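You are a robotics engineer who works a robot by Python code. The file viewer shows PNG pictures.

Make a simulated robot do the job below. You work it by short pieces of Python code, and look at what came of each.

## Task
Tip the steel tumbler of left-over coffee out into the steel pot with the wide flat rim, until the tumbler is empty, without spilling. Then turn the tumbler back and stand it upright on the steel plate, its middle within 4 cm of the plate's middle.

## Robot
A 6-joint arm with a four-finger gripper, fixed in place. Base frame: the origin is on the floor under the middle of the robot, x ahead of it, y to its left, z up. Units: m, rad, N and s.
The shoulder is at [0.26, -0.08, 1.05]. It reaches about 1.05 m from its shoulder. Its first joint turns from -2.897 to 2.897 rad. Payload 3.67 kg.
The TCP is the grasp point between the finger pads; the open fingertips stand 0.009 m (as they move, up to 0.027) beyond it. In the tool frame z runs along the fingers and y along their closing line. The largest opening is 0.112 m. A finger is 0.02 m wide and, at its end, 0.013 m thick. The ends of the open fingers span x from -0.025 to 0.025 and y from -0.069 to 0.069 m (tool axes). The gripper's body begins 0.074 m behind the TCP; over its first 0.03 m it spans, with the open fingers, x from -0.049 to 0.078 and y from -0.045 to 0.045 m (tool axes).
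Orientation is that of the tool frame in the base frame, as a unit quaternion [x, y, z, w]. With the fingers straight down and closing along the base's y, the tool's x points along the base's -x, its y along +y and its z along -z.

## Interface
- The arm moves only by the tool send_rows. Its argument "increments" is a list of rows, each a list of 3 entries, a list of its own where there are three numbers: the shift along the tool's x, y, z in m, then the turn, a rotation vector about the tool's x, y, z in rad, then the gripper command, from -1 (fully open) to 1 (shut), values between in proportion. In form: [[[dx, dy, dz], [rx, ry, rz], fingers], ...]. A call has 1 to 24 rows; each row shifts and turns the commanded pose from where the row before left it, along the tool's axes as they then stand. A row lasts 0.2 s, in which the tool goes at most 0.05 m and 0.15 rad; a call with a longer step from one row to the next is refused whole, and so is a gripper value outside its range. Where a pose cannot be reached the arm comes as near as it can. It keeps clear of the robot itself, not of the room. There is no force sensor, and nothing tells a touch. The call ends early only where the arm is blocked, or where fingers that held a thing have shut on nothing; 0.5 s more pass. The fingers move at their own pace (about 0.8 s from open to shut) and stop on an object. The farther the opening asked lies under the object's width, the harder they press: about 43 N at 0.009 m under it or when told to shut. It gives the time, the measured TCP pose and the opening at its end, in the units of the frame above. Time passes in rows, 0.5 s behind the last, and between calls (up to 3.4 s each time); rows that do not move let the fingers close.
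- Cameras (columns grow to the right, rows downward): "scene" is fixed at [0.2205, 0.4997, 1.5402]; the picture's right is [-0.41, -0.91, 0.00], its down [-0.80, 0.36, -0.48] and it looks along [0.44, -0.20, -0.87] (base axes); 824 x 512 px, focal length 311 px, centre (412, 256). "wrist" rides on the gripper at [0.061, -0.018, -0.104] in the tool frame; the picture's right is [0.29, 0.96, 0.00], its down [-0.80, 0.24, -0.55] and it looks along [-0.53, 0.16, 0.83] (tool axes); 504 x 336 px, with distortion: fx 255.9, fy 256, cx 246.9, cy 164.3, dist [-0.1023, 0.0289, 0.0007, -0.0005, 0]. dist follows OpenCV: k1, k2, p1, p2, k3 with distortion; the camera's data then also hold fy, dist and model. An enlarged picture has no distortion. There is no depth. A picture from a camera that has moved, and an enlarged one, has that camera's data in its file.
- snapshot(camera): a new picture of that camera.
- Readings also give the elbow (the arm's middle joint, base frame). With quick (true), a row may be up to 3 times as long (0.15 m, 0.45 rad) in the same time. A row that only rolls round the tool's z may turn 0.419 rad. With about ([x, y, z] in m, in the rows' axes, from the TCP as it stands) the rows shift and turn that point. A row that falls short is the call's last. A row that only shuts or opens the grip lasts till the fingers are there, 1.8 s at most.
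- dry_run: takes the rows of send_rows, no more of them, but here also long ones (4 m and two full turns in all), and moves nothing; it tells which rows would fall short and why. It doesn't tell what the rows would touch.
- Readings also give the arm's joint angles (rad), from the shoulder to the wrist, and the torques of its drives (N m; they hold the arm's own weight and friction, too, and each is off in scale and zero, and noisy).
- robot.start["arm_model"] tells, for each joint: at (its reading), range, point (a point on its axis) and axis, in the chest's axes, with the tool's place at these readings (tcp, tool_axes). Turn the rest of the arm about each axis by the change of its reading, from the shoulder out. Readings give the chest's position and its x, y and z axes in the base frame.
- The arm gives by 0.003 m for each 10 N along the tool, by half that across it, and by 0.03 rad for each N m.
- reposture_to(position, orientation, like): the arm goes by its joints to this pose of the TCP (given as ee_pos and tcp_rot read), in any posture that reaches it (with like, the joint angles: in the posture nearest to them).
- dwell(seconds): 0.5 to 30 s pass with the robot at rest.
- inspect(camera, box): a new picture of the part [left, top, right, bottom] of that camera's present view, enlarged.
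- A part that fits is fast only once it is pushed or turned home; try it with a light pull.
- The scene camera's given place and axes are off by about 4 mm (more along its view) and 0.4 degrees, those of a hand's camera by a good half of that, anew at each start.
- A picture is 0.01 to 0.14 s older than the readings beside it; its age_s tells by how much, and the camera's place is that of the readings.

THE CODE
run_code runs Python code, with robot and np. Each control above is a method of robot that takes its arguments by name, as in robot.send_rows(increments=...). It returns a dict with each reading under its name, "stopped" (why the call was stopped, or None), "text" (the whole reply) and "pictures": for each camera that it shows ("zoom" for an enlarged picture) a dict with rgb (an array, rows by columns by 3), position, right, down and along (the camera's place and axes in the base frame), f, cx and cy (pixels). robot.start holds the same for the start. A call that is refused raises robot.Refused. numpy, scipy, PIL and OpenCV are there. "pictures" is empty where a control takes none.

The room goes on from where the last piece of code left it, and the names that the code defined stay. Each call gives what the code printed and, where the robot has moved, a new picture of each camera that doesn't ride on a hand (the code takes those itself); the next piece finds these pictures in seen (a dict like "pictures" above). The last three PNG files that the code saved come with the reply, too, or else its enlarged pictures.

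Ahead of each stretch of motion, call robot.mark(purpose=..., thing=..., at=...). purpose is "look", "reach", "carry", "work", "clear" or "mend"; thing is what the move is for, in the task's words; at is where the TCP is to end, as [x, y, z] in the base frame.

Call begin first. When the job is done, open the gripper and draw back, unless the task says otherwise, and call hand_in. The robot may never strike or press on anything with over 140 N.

Request:
begin()

```text
The code runs in /workdir/runs/start0.
clock: 0.0
ee_pos: [0.599, 0.0698, 1.1844]
tcp_rot: [0.001, 1.0, 0.0, 0.0]
width: 0.1118
joint angles: [-0.609, -0.122, 0.0, 1.941, 0.0, 1.321, 0.611]
joint torques: [-0.27, -11.74, 0.1, -12.8, -1.32, -0.01, -0.08]
elbow: [0.2509, -0.0861, 1.4754]
chest position: [0.2611, -0.001, 1.0487]
chest axes: [[1.0, -0.0002, -0.0013], [0.0002, 1.0, 0.0001], [0.0013, -0.0001, 1.0]]
at 0 s; pictures: scene
```

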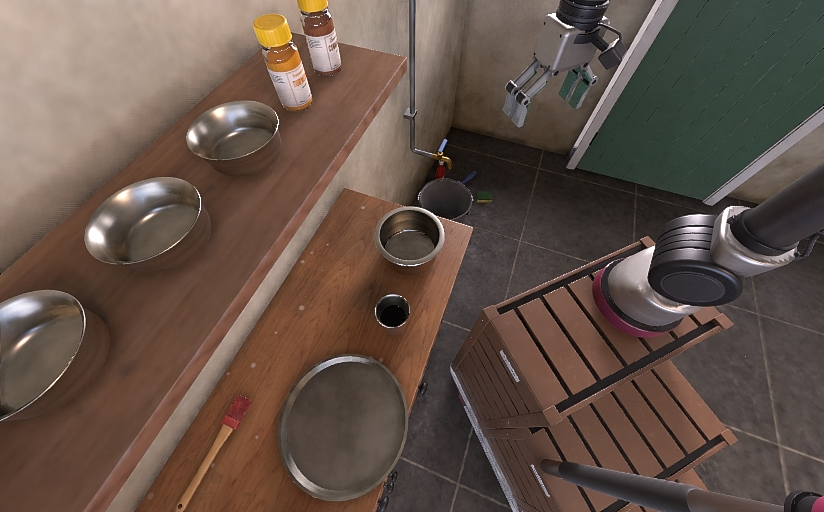

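```python
import json
from PIL import Image
s=robot.start
print({k:v for k,v in s.items() if k not in('pictures','text')})
for k,p in s['pictures'].items(): print(k,{a:b for a,b in p.items() if a!='rgb'})
w=robot.snapshot(camera='wrist'); p=w['pictures']['wrist']
print({a:b for a,b in p.items() if a!='rgb'})
Image.fromarray(p['rgb']).resize((1008,672)).save('w0.png'); W0=p
z=robot.inspect(camera='scene',box=[340,190,480,350]); p=z['pictures']['zoom']
print({a:b for a,b in p.items() if a!='rgb'},p['rgb'].shape)
Image.fromarray(p['rgb']).save('z0.png'); Z0=p
z=robot.inspect(camera='scene',box=[260,335,440,512]); p=z['pictures']['zoom']
print({a:b for a,b in p.items() if a!='rgb'},p['rgb'].shape)
Image.fromarray(p['rgb']).save('z1.png'); Z1=p
```

```text
{'stopped': None, 'clock': 0.0, 'ee_pos': [0.599, 0.0698, 1.1844], 'tcp_rot': [0.001, 1.0, 0.0, 0.0], 'width': 0.1118, 'joint angles': [-0.609, -0.122, 0.0, 1.941, 0.0, 1.321, 0.611], 'joint torques': [-0.27, -11.74, 0.1, -12.8, -1.32, -0.01, -0.08], 'elbow': [0.2509, -0.0861, 1.4754], 'chest position': [0.2611, -0.001, 1.0487], 'chest axes': [[1.0, -0.0002, -0.0013], [0.0002, 1.0, 0.0001], [0.0013, -0.0001, 1.0]], 'arm_model': {'at': [-0.60895, -0.12165, 0.0, 1.94011, -0.00052, 1.32191, 0.60999], 'range': [[-2.86234, 2.86234], [-1.46608, 2.05949], [0.0, 0.0], [0.03491, 2.56563], [-2.86234, 2.86234], [-2.00713, 2.00713], [-3.00197, 3.00197]], 'point': [[-0.0011, -0.0799, -0.1489], [-0.0013, -0.0799, 0.0011], [-0.0141, -0.0887, 0.1273], [-0.0115, -0.0866, 0.4268], [0.0923, -0.0142, 0.4363], [0.3351, 0.0709, 0.3739], [0.3353, 0.071, 0.3039]], 'axis': [[0.0013, -0.0001, -1.0], [-0.5719, 0.8203, -0.0008], [0.0, 0.0, 0.0], [-0.5719, 0.8203, -0.0008], [0.7956, 0.5545, -0.2441], [-0.572, 0.8202, -0.0013], [0.0026, 0.0003, -1.0]],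 'slides': [False, False, False, False, False, False, False], 'tcp': [0.3358, 0.071, 0.1375], 'tool_axes': [[-1.0, 0.001, -0.0026], [0.001, 1.0, 0.0003], [0.0026, 0.0003, -1.0]]}}
scene {'position': array([0.2205, 0.4997, 1.5402]), 'right': array([-0.4063, -0.9137,  0.    ]), 'down': array([-0.7992,  0.3553, -0.4848]), 'along': array([ 0.443 , -0.197 , -0.8746]), 'f': 310.9, 'cx': 412.0, 'cy': 256.0, 'age_s': 0.097}
wrist {'position': array([0.5385, 0.0524, 1.2891]), 'right': array([-2.877e-01,  9.578e-01, -4.000e-04]), 'down': array([0.7978, 0.2399, 0.5531]), 'along': array([ 0.5298,  0.1588, -0.8331]), 'f': 255.9, 'cx': 246.9, 'cy': 164.3, 'fy': 256.0, 'dist': array([-0.1023,  0.0289,  0.0007, -0.0005,  0.    ]), 'model': 'radial', 'age_s': 0.025}
{'position': array([0.5385, 0.0524, 1.2891]), 'right': array([-2.877e-01,  9.578e-01, -4.000e-04]), 'down': array([0.7978, 0.2399, 0.5531]), 'along': array([ 0.5298,  0.1588, -0.8331]), 'f': 255.9, 'cx': 246.9, 'cy': 164.3, 'fy': 256.0, 'dist': array([-0.1023,  0.0289,  0.0007, -0.0005,  0.    ]), 'model': 'radial', 'age_s': 0.025}
{'position': array([0.2205, 0.4997, 1.5402]), 'right': array([-0.4063, -0.9137,  0.    ]), 'down': array([-0.7992,  0.3553, -0.4848]), 'along': array([ 0.443 , -0.197 , -0.8746]), 'f': 994.8, 'cx': 418.4, 'cy': 211.2, 'age_s': 0.097} (512, 824, 3)
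{'position': array([0.2205, 0.4997, 1.5402]), 'right': array([-0.4063, -0.9137,  0.    ]), 'down': array([-0.7992,  0.3553, -0.4848]), 'along': array([ 0.443 , -0.197 , -0.8746]), 'f': 899.2, 'cx': 591.3, 'cy': -228.5, 'age_s': 0.097} (512, 824, 3)
at 0 s; pictures: w0.png, z0.png, z1.png
```

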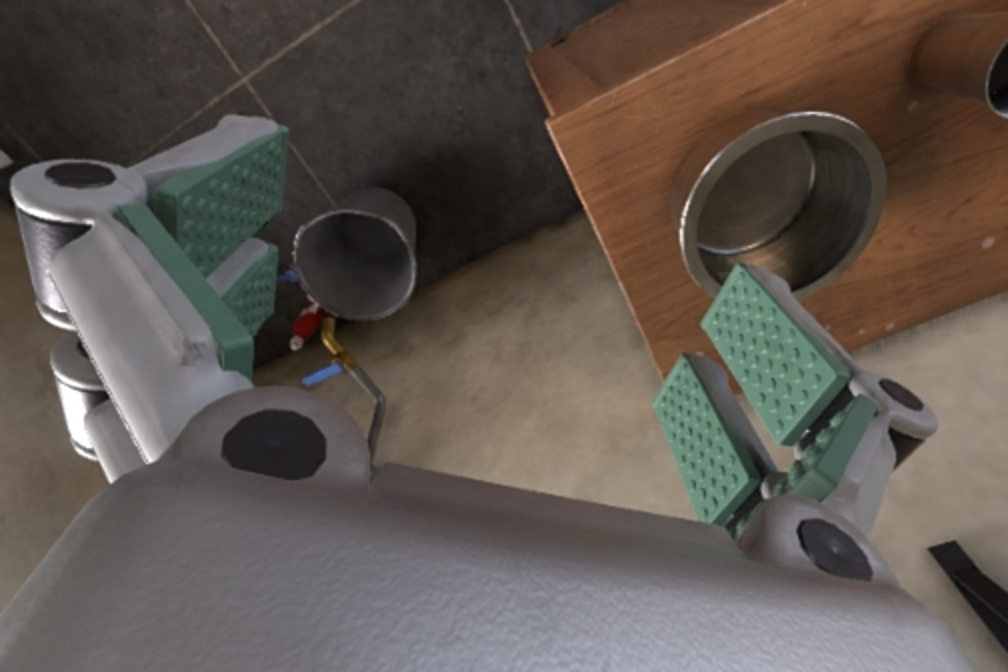

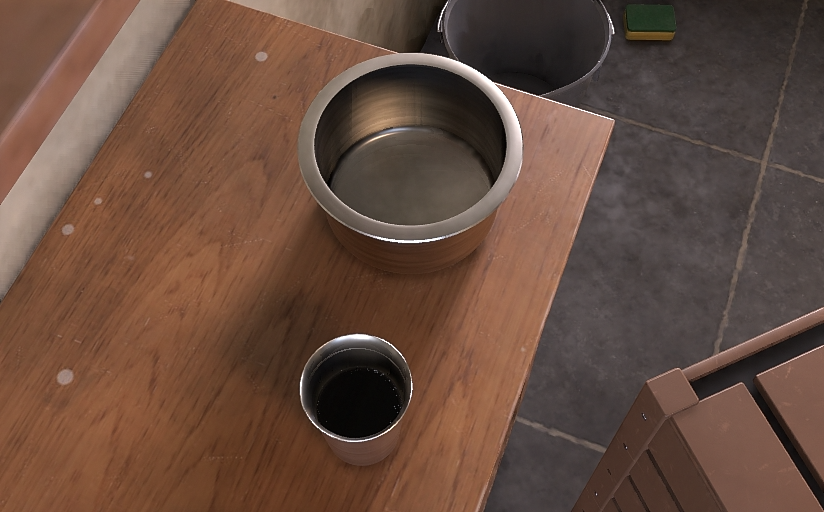

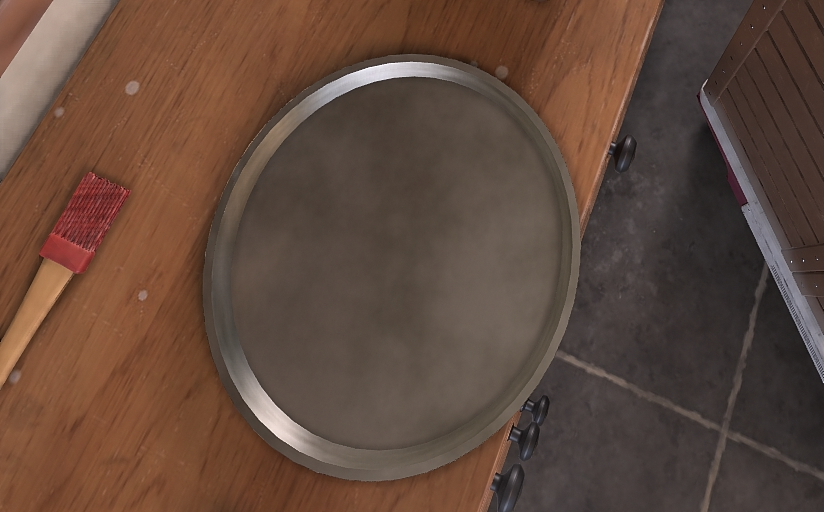

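```python
def insp(cam,box,name):
    z=robot.inspect(camera=cam,box=box); p=z['pictures']['zoom']
    Image.fromarray(p['rgb']).save(name); print(name,p['rgb'].shape,p['f'],p['cx'],p['cy'],p['position'],p['along']);return p
ZT=insp('scene',[350,280,440,345],'zt.png')
ZP=insp('scene',[350,195,488,281],'zp.png')
WP=insp('wrist',[252,0,504,168],'wp.png')
```

```text
zt.png (512, 824, 3) 2448.6 545.9 -189.0 [0.2205 0.4997 1.5402] [ 0.443  -0.197  -0.8746]
zp.png (512, 824, 3) 1850.7 370.3 363.2 [0.2205 0.4997 1.5402] [ 0.443  -0.197  -0.8746]
wp.png (332, 504, 3) 458.4 -6.6 324.8 [0.5385 0.0524 1.2891] [ 0.5298  0.1588 -0.8331]
at 0 s; pictures: zt.png, zp.png, wp.png
```

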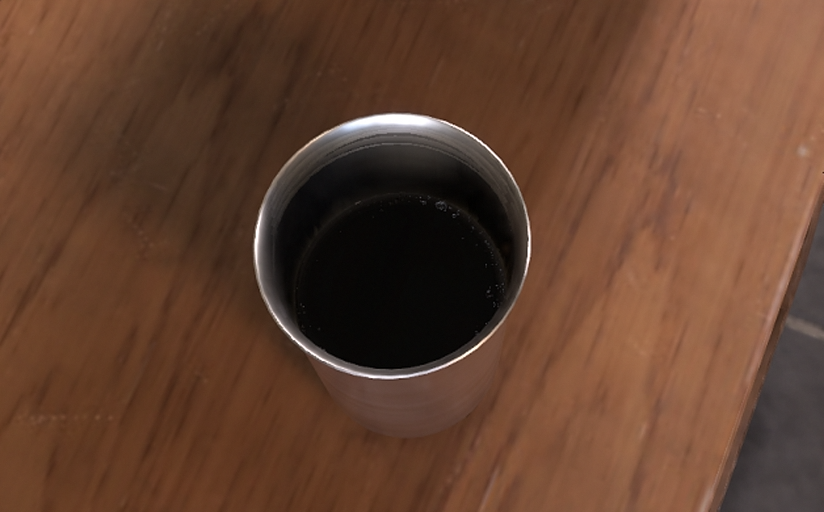

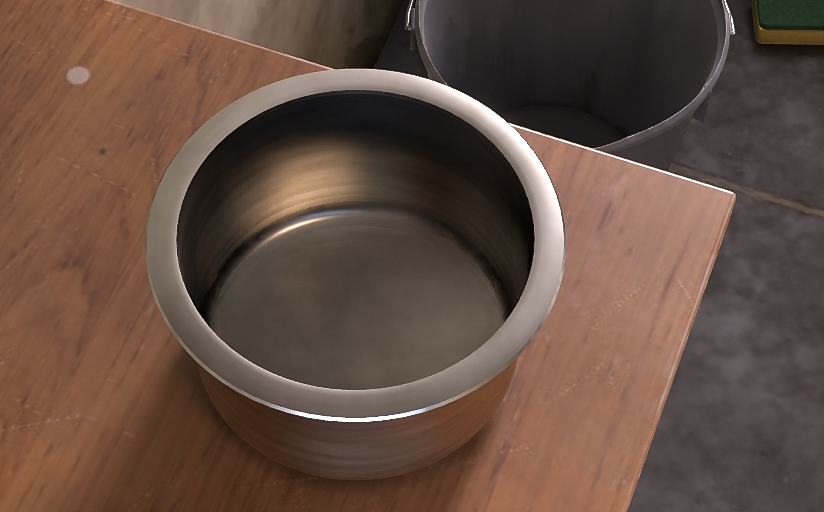

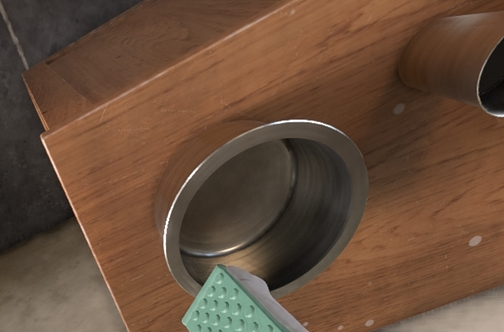

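```python
import cv2
from scipy.optimize import least_squares
from scipy.spatial.transform import Rotation as Rot
def ray(p,u,v):
    if 'dist' in p:
        K=np.array([[p['f'],0,p['cx']],[0,p['fy'],p['cy']],[0,0,1]])
        x,y=cv2.undistortPoints(np.array([[[u,v]]],float),K,np.array(p['dist']))[0,0]
    else: x,y=(u-p['cx'])/p['f'],(v-p['cy'])/p['f']
    d=x*p['right']+y*p['down']+p['along']; return d/np.linalg.norm(d)
def proj(p,X):
    X=np.atleast_2d(X)-p['position']; c=np.stack([X@p['right'],X@p['down'],X@p['along']],1)
    if 'dist' in p:
        K=np.array([[p['f'],0,p['cx']],[0,p['fy'],p['cy']],[0,0,1]])
        return cv2.projectPoints(c,np.zeros(3),np.zeros(3),K,np.array(p['dist']))[0][:,0]
    return np.stack([p['cx']+p['f']*c[:,0]/c[:,2],p['cy']+p['f']*c[:,1]/c[:,2]],1)
def onz(p,u,v,z):
    d=ray(p,u,v); return p['position']+d*(z-p['position'][2])/d[2]
def tri(obs):
    A=np.zeros((3,3));b=np.zeros(3)
    for p,u,v in obs:
        d=ray(p,u,v);M=np.eye(3)-np.outer(d,d);A+=M;b+=M@p['position']
    X=np.linalg.solve(A,b)
    return X,[np.linalg.norm(np.cross(X-p['position'],ray(p,u,v))) for p,u,v in obs]
np.set_printoptions(precision=4,suppress=True)
print('corner',tri([(ZP,735,194),(WP,42,135)]))
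print('dot',tri([(Z0,65,377),(WP,475,241)]))
print('dot',tri([(Z0,147.5,174.5),(WP,370,323)]))
potS=[(147,240),(565,245),(360,69),(355,422),(200,130),(510,125),(515,360),(200,367),(280,411),(440,405),(270,84),(450,85)]
potW=[(163,240),(298,120),(368,185),(200,163),(240,134),(345,135),(345,246),(310,279),(175,278)]
def fitc(obs,x0):
    def res(x):
        r=[]
        for p,pts in obs:
            for u,v in pts:
                X=onz(p,u,v,x[2]); r.append(np.hypot(*(X[:2]-x[:2]))-x[3])
        return r
    s=least_squares(res,x0); return s.x,np.array(s.fun)
print(fitc([(ZP,potS),(WP,potW)],[.6,.3,.85,.08]))
tumS=[(254,250),(531,245),(390,113),(385,379),(295,155),(490,150),(500,326),(290,336)]
tumW=[(477,92),(481,108),(497,117),(483,67),(495,48)]
print(fitc([(ZT,tumS),(WP,tumW)],[.5,.45,.85,.04]))
```

```text
corner (array([0.6176, 0.1281, 0.786 ]), [np.float64(0.0010798983321173646), np.float64(0.001079898332117523)])
dot (array([0.5796, 0.6473, 0.7911]), [np.float64(0.0028474411089167585), np.float64(0.002847441108916814)])
dot (array([0.6837, 0.5309, 0.8639]), [np.float64(0.002501745299185071), np.float64(0.002501745299184753)])
(array([0.6134, 0.3337, 0.884 , 0.0883]), array([-0.0022,  0.0017, -0.0014,  0.0013, -0.0031,  0.0007,  0.0023,
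        0.0005,  0.0009,  0.0011, -0.0018,  0.0009,  0.0018, -0.0034,
       -0.    , -0.0014, -0.0025, -0.0025,  0.0022,  0.0025,  0.0024]))
(array([0.4657, 0.4449, 0.8369, 0.0417]), array([-0.0036,  0.0036, -0.0043,  0.0037, -0.0059, -0.0005,  0.0049,
       -0.0003, -0.0092,  0.0061,  0.0264, -0.015 , -0.0059]))
at 0 s; pictures: none, as the robot has not moved
```

```python
def fitc_z(p,pts,z):
    X=np.array([onz(p,u,v,z)[:2] for u,v in pts])
    s=least_squares(lambda x:np.hypot(*(X-x[:2]).T)-x[2],[*X.mean(0),.05]); return s.x,s.fun
for z in (.87,.88,.89,.9,.91): print(z,fitc_z(ZT,tumS,z)[0],fitc_z(ZP,potS,z)[0],fitc_z(WP,potW,z)[0])
print(fitc_z(ZT,tumS,.89)[1],fitc_z(ZP,potS,.884)[1])
S0=robot.start['pictures']['scene']
for n,(u,v) in dict(c1=(472,227),c2=(345,188),e1=(375,512),e2=(137,512),brush=(237,410)).items(): print(n,onz(S0,u,v,.787))
plS=[(203,290),(581,235),(415,54),(375,481),(260,130),(530,105),(530,392),(245,420)]
print(fitc_z(Z1,plS,.805))
WT=insp('wrist',[420,0,504,70],'wt.png')
Image.fromarray(WT['rgb']).resize((WT['rgb'].shape[1]*2,WT['rgb'].shape[0]*2),Image.BICUBIC).save('wt.png')
Image.fromarray(WP['rgb']).resize((WP['rgb'].shape[1]*3,WP['rgb'].shape[0]*3),Image.BICUBIC).save('wp.png')
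Image.fromarray(S0['rgb']).resize((1648,1024),Image.BICUBIC).save('s0.png')
```

```text
0.87 [0.4493 0.4458 0.0393] [0.6199 0.3289 0.0902] [0.6195 0.3447 0.092 ]
0.88 [0.4458 0.4466 0.0388] [0.6139 0.3314 0.0888] [0.6175 0.3377 0.0898]
0.89 [0.4424 0.4474 0.0382] [0.608  0.334  0.0875] [0.6156 0.3307 0.0876]
0.9 [0.439  0.4482 0.0376] [0.602  0.3365 0.0861] [0.6137 0.3237 0.0854]
0.91 [0.4356 0.449  0.037 ] [0.596  0.3391 0.0848] [0.6117 0.3168 0.0832]
[ 0.0001  0.0001  0.0001  0.0002 -0.     -0.0002 -0.     -0.0003] [-0.0003 -0.0003 -0.0002  0.     -0.0009 -0.      0.      0.0009  0.0003
 -0.0008  0.0002  0.001 ]
c1 [0.6193 0.1306 0.787 ]
c2 [0.9118 0.4234 0.787 ]
e1 [0.1219 0.6205 0.787 ]
e2 [0.3058 1.0341 0.787 ]
brush [0.4069 0.833  0.787 ]
(array([0.2928, 0.6241, 0.1353]), array([-0.0004,  0.0005, -0.0004,  0.0003,  0.0001,  0.0004, -0.001 ,
        0.0005]))
wt.png (332, 504, 3) 1044.4 -668.7 740.2 [0.5385 0.0524 1.2891] [ 0.5298  0.1588 -0.8331]
at 0 s; pictures: wt.png, wp.png, s0.png
```

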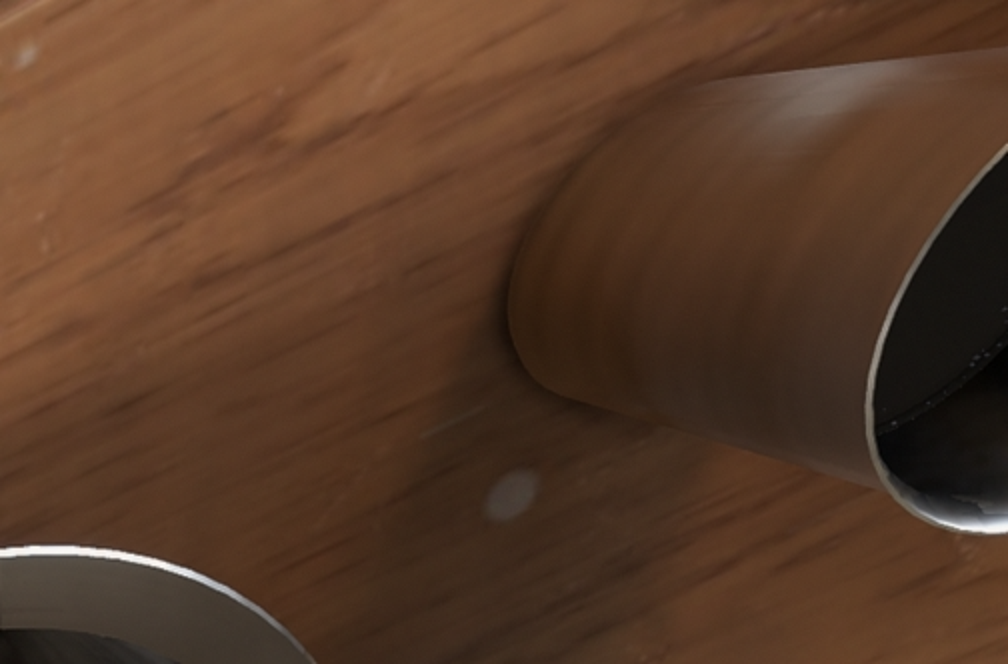

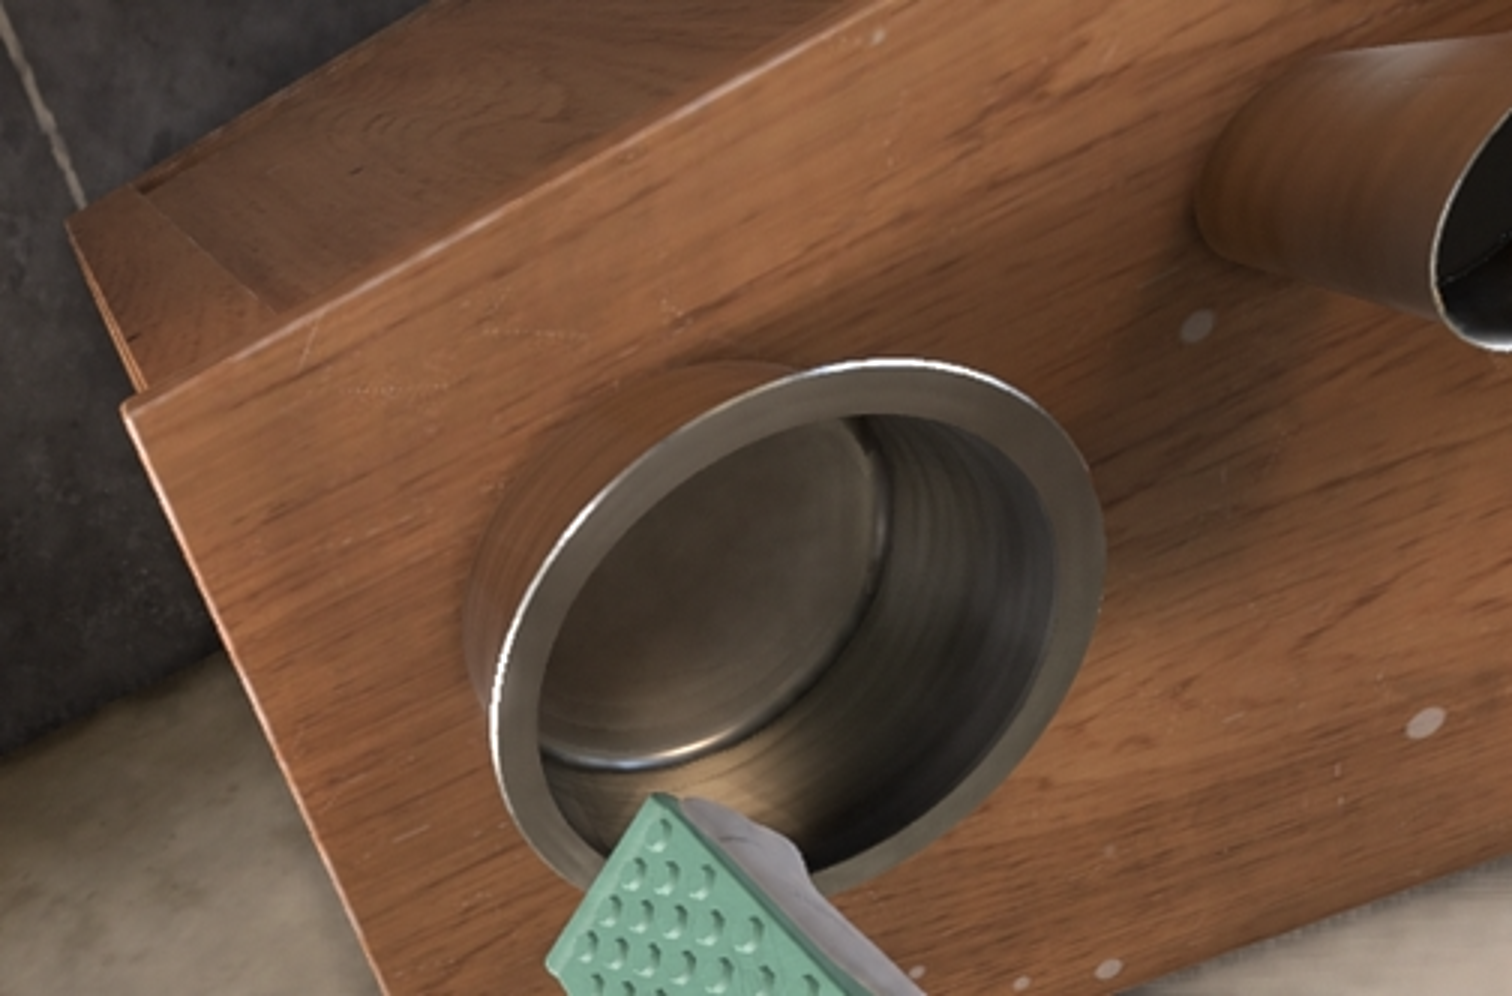

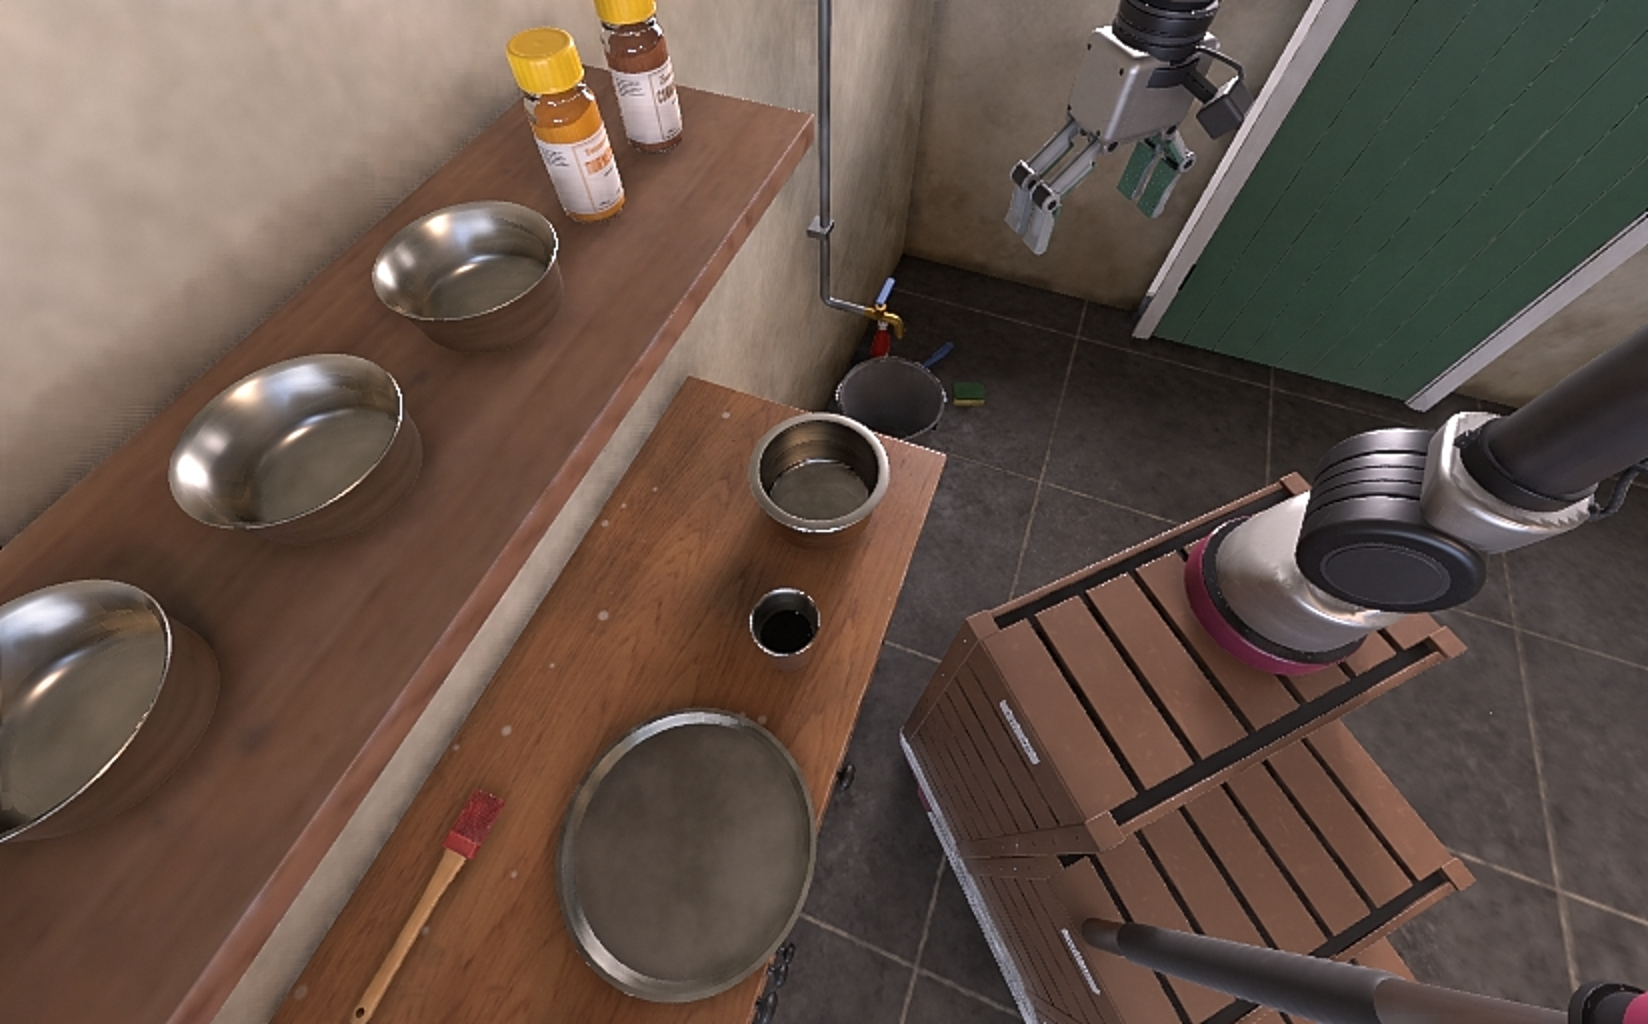

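```python
tumW2=[(u/2,v/2) for u,v in [(1005,143),(950,207),(900,290),(873,355),(865,410),(875,470),(910,515),(970,535)]]
x,r=fitc([(ZT,tumS),(WT,tumW2)],[.44,.447,.89,.038]);print('rim',x,r)
baseW=[(u/2,v/2) for u,v in [(640,110),(580,165),(530,230),(508,300),(518,355),(545,387)]]
baseS=[(360,423),(385,435),(410,438),(440,433),(465,418)]
x,r=fitc([(ZT,baseS),(WT,baseW)],[.44,.447,.79,.03]);print('base',x,r)
print(fitc_z(WT,baseW,.787),fitc_z(ZT,baseS,.787))
print('dots',tri([(Z0,68,230),(WP,1108/3,969/3)]),tri([(Z0,98,201),(WP,1021/3,984/3)]),tri([(Z0,147.5,174.5),(WP,917/3,972/3)]),tri([(ZT,803,151),(WT,25/2,56/2)]))
n=np.array([.702,.712,0])
def onplane(p,u,v,n,c):
    d=ray(p,u,v); return p['position']+d*(c-n@p['position'])/(n@d)
for uv in [(0,272),(130,165),(255,52)]:
    print('shelf back',onplane(S0,*uv,n,.95))
ZG=insp('scene',[480,0,650,135],'zg.png')
ZT2=insp('scene',[365,288,420,340],'zt2.png')
im=ZT2['rgb'].astype(float);Image.fromarray((255*(im/255)**.55).astype(np.uint8)).save('zt2.png')
```

```text
rim [0.4435 0.4485 0.8927 0.0385] [-0.0018  0.0013 -0.0018  0.0011 -0.0026 -0.0005  0.0017 -0.0008 -0.0021
 -0.0017 -0.0011  0.0001  0.0008  0.0017  0.0027  0.003 ]
base [0.4443 0.4483 0.8029 0.0322] [-0.0014 -0.      0.0007  0.0012  0.0008 -0.0021 -0.0011  0.0009  0.0013
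  0.0003 -0.0007]
(array([0.4445, 0.4563, 0.0284]), array([ 0.0003, -0.0006,  0.0002,  0.0003, -0.0002, -0.    ])) (array([0.4418, 0.4475, 0.0268]), array([ 0.    ,  0.    , -0.0001,  0.0001, -0.    ]))
dots (array([0.7087, 0.6124, 0.7906]), [np.float64(0.0033123396412678596), np.float64(0.00331233964126793)]) (array([0.7259, 0.5814, 0.7909]), [np.float64(0.0033250578267184396), np.float64(0.003325057826718453)]) (array([0.734 , 0.5343, 0.7908]), [np.float64(0.002949096410083107), np.float64(0.002949096410083165)]) (array([0.4532, 0.3068, 0.7896]), [np.float64(0.002415109144499528), np.float64(0.0024151091444994167)])
shelf back [0.5167 0.8248 1.2568]
shelf back [0.6345 0.7087 1.2501]
shelf back [0.83  0.516 1.251]
zg.png (512, 824, 3) 1179.0 -168.3 970.9 [0.2205 0.4997 1.5402] [ 0.443  -0.197  -0.8746]
zt2.png (512, 824, 3) 3060.8 604.0 -315.1 [0.2205 0.4997 1.5402] [ 0.443  -0.197  -0.8746]
at 0 s; pictures: zg.png, zt2.png
```

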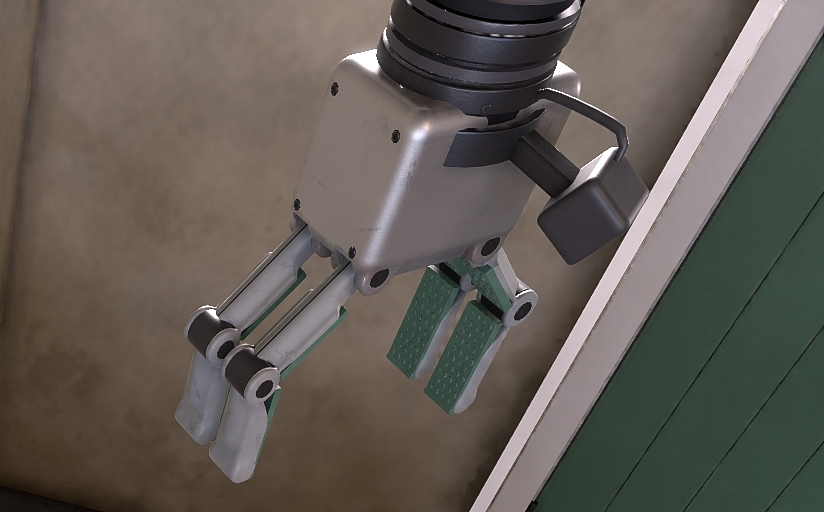

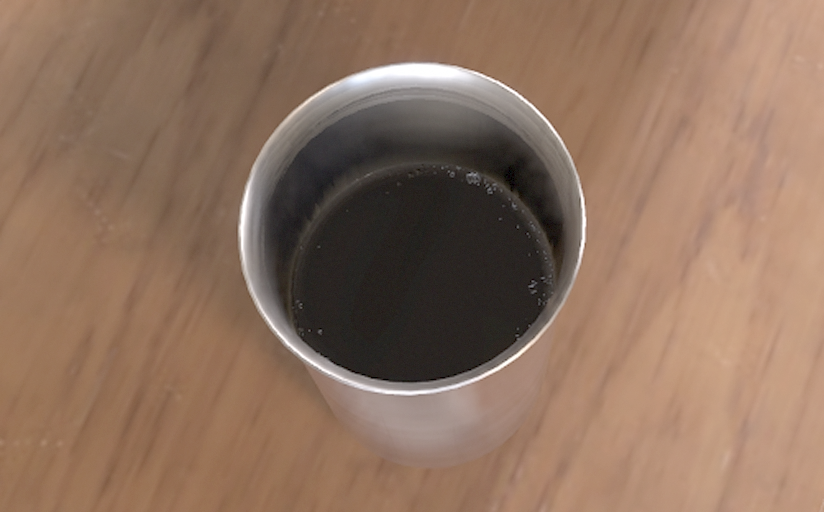

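```python
liq=[(292,295),(556,275),(420,163),(330,202),(510,195)]
for z in (.83,.84,.85,.86,.87): print(z,fitc_z(ZT2,liq,z)[0])
print('rim',fitc_z(ZT,tumS,.893)[0])
R0=Rot.from_quat(s['tcp_rot']).as_matrix();p0=np.array(s['ee_pos'])
def totool(X): return R0.T@(X-p0)
print('knuckle -y',[ (totool(a),b) for a,b in [tri([(ZG,523,311),(W0,80/2,175/2)])]])
print('knuckle +y',[ (totool(a),b) for a,b in [tri([(ZG,265,389),(W0,900/2,393/2)])]])
print('root -y',[ (totool(a),b) for a,b in [tri([(ZG,490,246),(W0,273/2,443/2)])]])
print('root +y',[ (totool(a),b) for a,b in [tri([(ZG,379,279),(W0,835/2,548/2)])]])
xt=R0[:,0]
for nm,uv in dict(padtip=(738,264),padbase=(849,375),padtipL=(288,128),padbaseL=(176,197),kn=(900,393),knL=(80,175),linkpad1=(135,204),linkpad2=(253,338)).items():
    print(nm,totool(onplane(W0,uv[0]/2,uv[1]/2,xt,xt@p0+.025)))
for nm,uv in dict(padtip=(449,414),padbase=(500,322),kn=(523,311),kn2=(265,389),r=(490,246),r2=(379,279)).items():
    print('S',nm,totool(onplane(ZG,*uv,xt,xt@p0+.025)))
for uv in [(406,57),(250,275),(90,512)]:
    X=onz(S0,*uv,1.25);print('shelf front',X,X@n)
for z in (.8,.85,.9):
    print(z,[onz(S0,*uv,z)[:2] for uv in [(484,308),(550,425),(648,237),(732,323),(640,298)]])
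print('floor',[onz(S0,*uv,.15)[:2] for uv in [(451,368),(516,512)]])
```

```text
0.83 [0.4469 0.4463 0.0316]
0.84 [0.4437 0.4471 0.0311]
0.85 [0.4405 0.4478 0.0307]
0.86 [0.4373 0.4486 0.0303]
0.87 [0.4341 0.4493 0.0298]
rim [0.4414 0.4476 0.038 ]
knuckle -y [(array([ 0.0223, -0.0753, -0.028 ]), [np.float64(0.0019849757767703862), np.float64(0.001984975776770485)])]
knuckle +y [(array([ 0.0276,  0.0712, -0.0353]), [np.float64(0.0026850893883260947), np.float64(0.0026850893883264048)])]
root -y [(array([ 0.0282, -0.026 , -0.0739]), [np.float64(0.00275080423599207), np.float64(0.0027508042359921402)])]
root +y [(array([ 0.0279,  0.0298, -0.0734]), [np.float64(0.0028203315444746604), np.float64(0.002820331544474872)])]
padtip [0.025  0.0569 0.0082]
padbase [ 0.025   0.0617 -0.0344]
padtipL [ 0.025  -0.0539  0.0099]
padbaseL [ 0.025  -0.0546 -0.0355]
kn [ 0.025   0.0732 -0.0358]
knL [ 0.025  -0.0681 -0.0362]
linkpad1 [ 0.025  -0.0576 -0.0405]
linkpad2 [ 0.025  -0.0329 -0.062 ]
S padtip [ 0.025  -0.0604  0.0196]
S padbase [ 0.025  -0.0632 -0.0267]
S kn [ 0.025  -0.075  -0.0289]
S kn2 [ 0.025   0.0659 -0.0293]
S r [ 0.025  -0.0325 -0.0678]
S r2 [ 0.025   0.0244 -0.0674]
shelf front [0.7154 0.2905 1.25  ] 0.7090700250011827
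shelf front [0.4149 0.5962 1.25  ] 0.7158161092363471
shelf front [0.2674 0.7371 1.25  ] 0.7124846437375565
0.8 [array([0.3872, 0.2293]), array([0.1088, 0.2334]), array([ 0.3812, -0.2995]), array([ 0.109 , -0.3023]), array([ 0.2497, -0.1452])]
0.85 [array([0.3759, 0.2475]), array([0.1163, 0.2514]), array([ 0.3703, -0.2455]), array([ 0.1166, -0.2482]), array([ 0.2477, -0.1016])]
0.9 [array([0.3647, 0.2658]), array([0.1239, 0.2694]), array([ 0.3595, -0.1915]), array([ 0.1241, -0.194 ]), array([ 0.2457, -0.0581])]
floor [array([0.3585, 0.2564]), array([-0.1626,  0.2704])]
at 0 s; pictures: none, as the robot has not moved
```

```python
am=s['arm_model'];Q0=np.array(am['at']);PT=np.array(am['point']);AX=np.array(am['axis']);RG=np.array(am['range'])
CP=np.array(s['chest position']);CA=np.array(s['chest axes']).T
def fk(q,full=False):
    R=np.eye(3);t=np.zeros(3);pts=[]
    for i in range(7):
        pts.append(CP+CA@(R@PT[i]+t))
        if i==2: continue
        Ri=Rot.from_rotvec(AX[i]/np.linalg.norm(AX[i])*(q[i]-Q0[i])).as_matrix()
        t=t+R@(PT[i]-Ri@PT[i]);R=R@Ri
        if i==4: w5=CP+CA@(R@(PT[4]+AX[4]*.2556)+t)
    p=CP+CA@(R@np.array(am['tcp'])+t);Rt=Rot.from_matrix(CA@R@np.array(am['tool_axes']).T).as_matrix()
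    return (p,Rt,pts,w5) if full else (p,Rt)
IDX=[0,1,3,4,5,6]
def ik(p,R,q0):
    def res(x):
        q=np.zeros(7);q[IDX]=x;a,b=fk(q)
        return np.r_[a-p,.3*Rot.from_matrix(b@R.T).as_rotvec()]
    r=least_squares(res,np.array(q0)[IDX]);q=np.zeros(7);q[IDX]=r.x;return q,np.linalg.norm(r.fun)
print(fk(Q0))
UP=np.array([0,0,1.]);rad=np.radians
def hd(az): return np.array([np.cos(rad(az)),np.sin(rad(az)),0])
def Rg(az,th):
    a=hd(az);z=np.cos(rad(th))*a-np.sin(rad(th))*UP;x=-np.sin(rad(th))*a-np.cos(rad(th))*UP
    return np.stack([x,np.cross(z,x),z],1)
ZTAB=.789;H=.104
def rprof(h): return np.interp(h,[0,.058,.092,.104],[.027,.0318,.0345,.038])
# volume vs tilt
g=np.mgrid[-.04:.04:.001,-.04:.04:.001,.002:H:.001].reshape(3,-1).T;g=g[np.hypot(g[:,0],g[:,1])<rprof(g[:,2])-.001]
print('V',(g[:,2]<.058).sum()/1e3)
for ph in range(40,100,5):
    zz=(g[:,2]-H)*np.cos(rad(ph))-(g[:,0]-.037)*np.sin(rad(ph));print(ph,(zz<0).sum()/1e3,end='; ')
print()
plI=[(233,290),(562,235),(420,77),(375,450),(280,140),(515,120),(262,392),(520,370)]
for z in (.79,.792):print('plate floor',z,fitc_z(Z1,plI,z))
for z in (.80,.805,.81,.815,.82):print('plate rim',z,fitc_z(Z1,plS,z)[0])
potI=[(177,240),(535,245),(360,90),(355,390),(220,143),(490,140),(495,334),(220,337)]
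print('pot inner',fitc_z(ZP,potI,.885))
TUM=np.array([.442,.449,ZTAB])
for az in (30,45,60,75,90):
    q,e=ik(TUM+UP*.053,Rg(az,32),[-1.2,.5,0,2.2,0,-.7,0]);_,_,pts,w5=fk(q,True);print(az,q,round(e,4),pts[5],w5)
for az in (60,75,90):
    q,e=ik(np.array([.293,.624,.845]),Rg(az,32),[-1.2,.5,0,2.2,0,-.7,0]);_,_,pts,w5=fk(q,True);print('pl',az,q,round(e,4),pts[5],w5)
```

```text
(array([0.5971, 0.0699, 1.1858]), array([[-1.    ,  0.0012,  0.0013],
       [ 0.0012,  1.    ,  0.0004],
       [-0.0013,  0.0004, -1.    ]]))
V 142.6
40 193.627; 45 175.293; 50 155.408; 55 131.764; 60 103.052; 65 72.973; 70 45.75; 75 22.583; 80 5.681; 85 0.0; 90 0.0; 95 0.0; 
plate floor 0.79 (array([0.2926, 0.6244, 0.1211]), array([-0.0021,  0.0006, -0.0008,  0.0001,  0.0017, -0.0002,  0.0011,
       -0.0004]))
plate floor 0.792 (array([0.2925, 0.624 , 0.1208]), array([-0.0021,  0.0006, -0.0008,  0.0001,  0.0017, -0.0002,  0.0011,
       -0.0004]))
plate rim 0.8 [0.2933 0.625  0.1362]
plate rim 0.805 [0.2928 0.6241 0.1353]
plate rim 0.81 [0.2923 0.6233 0.1344]
plate rim 0.815 [0.2919 0.6224 0.1334]
plate rim 0.82 [0.2914 0.6216 0.1325]
pot inner (array([0.6121, 0.332 , 0.0751]), array([ 0.0002,  0.0002, -0.0002, -0.0001,  0.    , -0.    ,  0.    ,
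       -0.0002]))
30 [-1.592   0.7634  0.      2.0187  1.3129 -0.8766 -0.4128] 0.0 [0.2683 0.3487 0.9672] [0.2495 0.4109 0.9906]
45 [-1.5745  0.7388  0.      2.1684  0.9201 -0.8577 -0.2197] 0.0 [0.3002 0.3072 0.9672] [0.2583 0.3605 0.9799]
60 [-1.5113  0.7269  0.      2.3029  0.5    -0.9132 -0.0632] 0.0 [0.3417 0.2753 0.9672] [0.2833 0.3118 0.9709]
75 [-1.3931  0.7203  0.      2.3944  0.0854 -0.9854 -0.0028] 0.0 [0.3901 0.2553 0.9672] [0.3235 0.2734 0.9673]
90 [-1.2401  0.7167  0.      2.426  -0.3307 -1.0132 -0.0004] 0.0 [0.442  0.2485 0.9672] [0.373  0.2486 0.9672]
pl 60 [-1.75    0.8583  0.      1.7013  1.1438 -0.646  -0.6312] 0.0 [0.1927 0.4503 0.9701] [0.1553 0.4969 1.0047]
pl 75 [-1.7164  0.8305  0.      1.8441  0.6341 -0.6028 -0.32  ] 0.0 [0.2411 0.4303 0.9702] [0.1808 0.4584 0.9886]
pl 90 [-1.6416  0.8188  0.      1.9621  0.0986 -0.6527 -0.0411] 0.0 [0.293  0.4235 0.9702] [0.2241 0.4251 0.9726]
at 0 s; pictures: none, as the robot has not moved
```

```python
def box(x,y,z,st=.006):
    return np.array(np.meshgrid(*[np.linspace(a,b,max(2,int(abs(b-a)/st)+1)) for a,b in (x,y,z)])).reshape(3,-1).T
def grip_pts(w):
    ky=w/2+.0145;kz=-.074+np.sqrt(.057**2-(ky-.028)**2);P=[]
    for sg in(1,-1):
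        P.append(box((-.025,.025),(sg*w/2,sg*(w/2+.015)),(kz,kz+.045)))
        for t in np.linspace(0,1,6):
            cy=.028+t*(ky-.028);cz=-.074+t*(kz+.074)
            P.append(box((-.026,.026),(sg*(cy-.009),sg*(cy+.009)),(cz-.009,cz+.009),.009))
    P.append(box((-.04,.04),(-.045,.045),(-.074,-.28),.01));P.append(box((.04,.078),(-.04,.0),(-.092,-.104),.01));P.append(box((.04,.09),(-.045,.0),(-.104,-.14),.01))
    return np.vstack(P)
TH=33;HG=.052;SH=.005
def tum_pts():
    return np.array([[rprof(h)*np.cos(a),rprof(h)*np.sin(a),h] for h in np.linspace(0,H,22) for a in np.linspace(0,6.28,36)])
POT=np.array([.613,.333,.885])
def potclear(X):
    r=np.hypot(*(X[:,:2]-POT[:2]).T);dr=np.maximum(np.maximum(.075-r,r-.088),0);dz=np.maximum(X[:,2]-POT[2],0)
    return np.hypot(dr,dz).min()
def setup(al,psi):
    R=Rg(al,TH);p=TUM+UP*HG-SH*hd(al)
    Tt=(TUM+tum_pts()-p)@R
    lip=R.T@(TUM+UP*H+.038*hd(al-psi)-p)
    return R,p,np.vstack([Tt,grip_pts(.064)]),lip
def pourR(al,psi,ph): return Rot.from_rotvec(hd(al-psi+90)*rad(ph)).as_matrix()@Rg(al,TH)
for al,psi,a0,a1 in [(60,60,60,60),(60,60,45,45),(60,60,45,25),(60,45,45,45),(60,45,40,20),(60,70,50,35)]:
    R,p,PTS,lip=setup(al,psi);q=ik(p,R,[-1.5,.7,0,2.3,.5,-.9,0])[0];print(al,psi,a0,a1,q);tot=0
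    for ph in (20,45,55,70,85,100,115):
        a=np.interp(ph,[0,45,115],[al,a0,a1]);Rp=pourR(a,psi,ph);off=np.interp(ph,[20,50,85],[.07,.035,.02])
        for zl in np.arange(.02,.2,.002):
            L=POT-off*hd(a-psi)+UP*zl;pp=L-Rp@lip
            if potclear(PTS@Rp.T+pp)>.015:break
        qn,e=ik(pp,Rp,q);tot+=abs(qn-q);q=qn;_,_,pts,w5=fk(q,True)
        print('  ',ph,round(zl,3),q,pp,pts[5],round(pts[5]@n,2),round(w5@n,2))
    print('  tot',tot)
```

```text
60 60 60 60 [-1.5143  0.7188  0.      2.3111  0.5046 -0.896  -0.0644]
   20 0.094 [-1.1586  0.2544  0.      2.6363 -0.1772 -0.6083  0.4608] [0.4872 0.3287 0.944 ] [0.438  0.1569 1.0988] 0.42 0.38
   45 0.074 [-0.8072  0.2815  0.      2.5854 -1.1391 -0.6733  1.3351] [0.5068 0.3287 0.9509] [0.5277 0.1569 1.112 ] 0.48 0.42
   55 0.064 [-0.6939  0.3309  0.      2.5258 -1.4134 -0.7733  1.5987] [0.5143 0.3287 0.9523] [0.5629 0.157  1.1074] 0.51 0.44
   70 0.048 [-0.5796  0.4264  0.      2.4235 -1.6709 -0.9501  1.8919] [0.5239 0.3287 0.9533] [0.6109 0.157  1.0905] 0.54 0.47
   85 0.034 [-0.5029  0.5374  0.      2.3097 -1.8206 -1.1395  2.12  ] [0.5377 0.3287 0.9548] [0.6573 0.157  1.0648] 0.57 0.51
   100 0.024 [-0.4589  0.6451  0.      2.2126 -1.8905 -1.3256  2.307 ] [0.5488 0.3287 0.9579] [0.6929 0.157  1.0332] 0.6 0.53
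   115 0.02 [-0.4316  0.7474  0.      2.1248 -1.9127 -1.5076  2.481 ] [0.563  0.3287 0.9637] [0.7216 0.157  0.9991] 0.62 0.55
  tot [1.0828 0.9574 0.     0.8366 2.4173 1.187  2.5453]
60 60 45 45 [-1.5143  0.7188  0.      2.3111  0.5046 -0.896  -0.0644]
   20 0.094 [-1.2487  0.2712  0.      2.5654  0.1048 -0.5523  0.3612] [0.4875 0.3433 0.944 ] [0.4187 0.1784 1.0988] 0.42 0.4
   45 0.074 [-1.0355  0.2788  0.      2.5529 -0.5744 -0.5449  1.22  ] [0.5093 0.3563 0.9509] [0.485 0.185 1.112] 0.47 0.42
   55 0.064 [-0.8982  0.3074  0.      2.5498 -0.9048 -0.6545  1.5186] [0.5166 0.3544 0.9523] [0.5191 0.1759 1.1074] 0.49 0.43
   70 0.048 [-0.7343  0.3819  0.      2.5076 -1.2278 -0.8445  1.8255] [0.5258 0.3519 0.9533] [0.5654 0.1635 1.0905] 0.51 0.45
   85 0.034 [-0.609   0.4801  0.      2.4379 -1.4309 -1.042   2.0473] [0.5391 0.3483 0.9548] [0.6102 0.1515 1.0648] 0.54 0.47
   100 0.024 [-0.5307  0.5827  0.      2.3689 -1.5417 -1.2349  2.2231] [0.5499 0.3454 0.9579] [0.6446 0.1423 1.0332] 0.55 0.49
   115 0.02 [-0.4779  0.6835  0.      2.3003 -1.6008 -1.4232  2.3841] [0.5636 0.3418 0.9637] [0.6723 0.1349 0.9991] 0.57 0.5
  tot [1.0364 0.8599 0.     0.5192 2.1054 1.2293 2.4485]
60 60 45 25 [-1.5143  0.7188  0.      2.3111  0.5046 -0.896  -0.0644]
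   20 0.094 [-1.2487  0.2712  0.      2.5654  0.1048 -0.5523  0.3612] [0.4875 0.3433 0.944 ] [0.4187 0.1784 1.0988] 0.42 0.4
   45 0.074 [-1.0355  0.2788  0.      2.5529 -0.5744 -0.5449  1.22  ] [0.5093 0.3563 0.9509] [0.485 0.185 1.112] 0.47 0.42
   55 0.064 [-0.9381  0.3068  0.      2.5442 -0.8026 -0.6312  1.4985] [0.5177 0.3591 0.9523] [0.5113 0.1808 1.1074] 0.49 0.43
   70 0.048 [-0.8225  0.3699  0.      2.5225 -0.9974 -0.7985  1.79  ] [0.5288 0.3626 0.9533] [0.5447 0.1707 1.0905] 0.5 0.45
   85 0.034 [-0.7263  0.4499  0.      2.4977 -1.0911 -0.9885  1.9911] [0.5436 0.3627 0.9548] [0.5743 0.1557 1.0648] 0.51 0.46
   100 0.024 [-0.6671  0.5361  0.      2.4826 -1.1059 -1.1893  2.1384] [0.5556 0.3621 0.9579] [0.5917 0.1409 1.0332] 0.52 0.46
   115 0.02 [-0.6275  0.6248  0.      2.4727 -1.0847 -1.3995  2.264 ] [0.5695 0.3581 0.9637] [0.601  0.1265 0.9991] 0.51 0.46
  tot [0.8868 0.8013 0.     0.3469 1.6318 1.2057 2.3283]
60 45 45 45 [-1.5143  0.7188  0.      2.3111  0.5046 -0.896  -0.0644]
   20 0.084 [-1.2184  0.2372  0.      2.6047  0.0932 -0.4758  0.3136] [0.488  0.3111 0.9343] [0.4215 0.1596 1.1032] 0.41 0.39
   45 0.068 [-0.9473  0.2276  0.      2.5591 -1.0317 -0.3803  1.5263] [0.506  0.3295 0.9456] [0.4979 0.1893 1.1358] 0.48 0.42
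   55 0.06 [-0.7797  0.2658  0.      2.5032 -1.5157 -0.5202  1.9401] [0.5137 0.3295 0.9492] [0.5388 0.1893 1.1379] 0.51 0.45
   70 0.046 [-0.6307  0.3595  0.      2.3807 -1.8625 -0.7619  2.2774] [0.5235 0.3295 0.9522] [0.5965 0.1893 1.128 ] 0.55 0.49
   85 0.034 [-0.5389  0.4762  0.      2.2452 -2.0206 -1.0064  2.4836] [0.5376 0.3295 0.9558] [0.6536 0.1893 1.1068] 0.59 0.53
   100 0.022 [-0.4855  0.6012  0.      2.1276 -2.0816 -1.2319  2.6298] [0.549  0.3295 0.9569] [0.7002 0.1893 1.0727] 0.63 0.56
   115 0.02 [-0.4503  0.7173  0.      2.017  -2.0987 -1.4516  2.7706] [0.5634 0.3295 0.9646] [0.7394 0.1893 1.0373] 0.65 0.59
  tot [1.064  0.9809 0.     0.8812 2.6033 1.587  2.835 ]
60 45 40 20 [-1.5143  0.7188  0.      2.3111  0.5046 -0.896  -0.0644]
   20 0.084 [-1.2453  0.2435  0.      2.5766  0.2015 -0.4571  0.2624] [0.4873 0.316  0.9343] [0.4149 0.1672 1.1032] 0.41 0.39
   45 0.068 [-1.0245  0.2322  0.      2.5377 -0.8188 -0.3235  1.4634] [0.5061 0.3388 0.9456] [0.4858 0.1998 1.1358] 0.48 0.43
   55 0.06 [-0.88    0.2588  0.      2.5098 -1.2652 -0.4352  1.9073] [0.5142 0.3431 0.9492] [0.5198 0.2008 1.1379] 0.51 0.45
   70 0.046 [-0.7373  0.3282  0.      2.4398 -1.5544 -0.6393  2.2606] [0.5248 0.3484 0.9522] [0.5667 0.196  1.128 ] 0.54 0.47
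   85 0.034 [-0.6337  0.4149  0.      2.3729 -1.6473 -0.851   2.4515] [0.5397 0.3509 0.9558] [0.6113 0.1837 1.1068] 0.56 0.5
   100 0.022 [-0.5652  0.5118  0.      2.3308 -1.6377 -1.0537  2.5605] [0.5519 0.3523 0.9569] [0.6437 0.1678 1.0727] 0.57 0.51
   115 0.02 [-0.5111  0.6011  0.      2.3019 -1.5994 -1.2559  2.6537] [0.5666 0.3507 0.9646] [0.6668 0.1494 1.0373] 0.57 0.51
  tot [1.0033 0.8556 0.     0.5402 2.1998 1.505  2.7181]
60 70 50 35 [-1.5143  0.7188  0.      2.3111  0.5046 -0.896  -0.0644]
   20 0.098 [-1.236   0.302   0.      2.5597  0.0298 -0.6351  0.4071] [0.4907 0.3597 0.9477] [0.4251 0.1841 1.0918] 0.43 0.4
   45 0.078 [-1.014   0.3231  0.      2.5703 -0.542  -0.7225  1.1212] [0.5121 0.3647 0.9543] [0.4888 0.1749 1.0933] 0.47 0.42
   55 0.068 [-0.9289  0.3556  0.      2.5651 -0.705  -0.8154  1.338 ] [0.5202 0.3657 0.9557] [0.5117 0.168  1.0851] 0.48 0.43
   70 0.05 [-0.8291  0.4293  0.      2.5513 -0.8515 -0.9871  1.5808] [0.5307 0.3668 0.9545] [0.5393 0.1566 1.0623] 0.49 0.44
   85 0.034 [-0.7446  0.5179  0.      2.5315 -0.9372 -1.1753  1.7692] [0.5447 0.3649 0.954 ] [0.563  0.1427 1.0328] 0.5 0.44
   100 0.022 [-0.6967  0.6114  0.      2.515  -0.9616 -1.3729  1.9252] [0.5559 0.3629 0.9551] [0.5755 0.1315 0.9996] 0.5 0.45
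   115 0.02 [-0.6689  0.6927  0.      2.5012 -0.9532 -1.5712  2.0792] [0.5691 0.358  0.963 ] [0.5813 0.122  0.97  ] 0.49 0.44
  tot [0.8455 0.8075 0.     0.3282 1.4745 1.1971 2.1435]
at 0 s; pictures: none, as the robot has not moved
```

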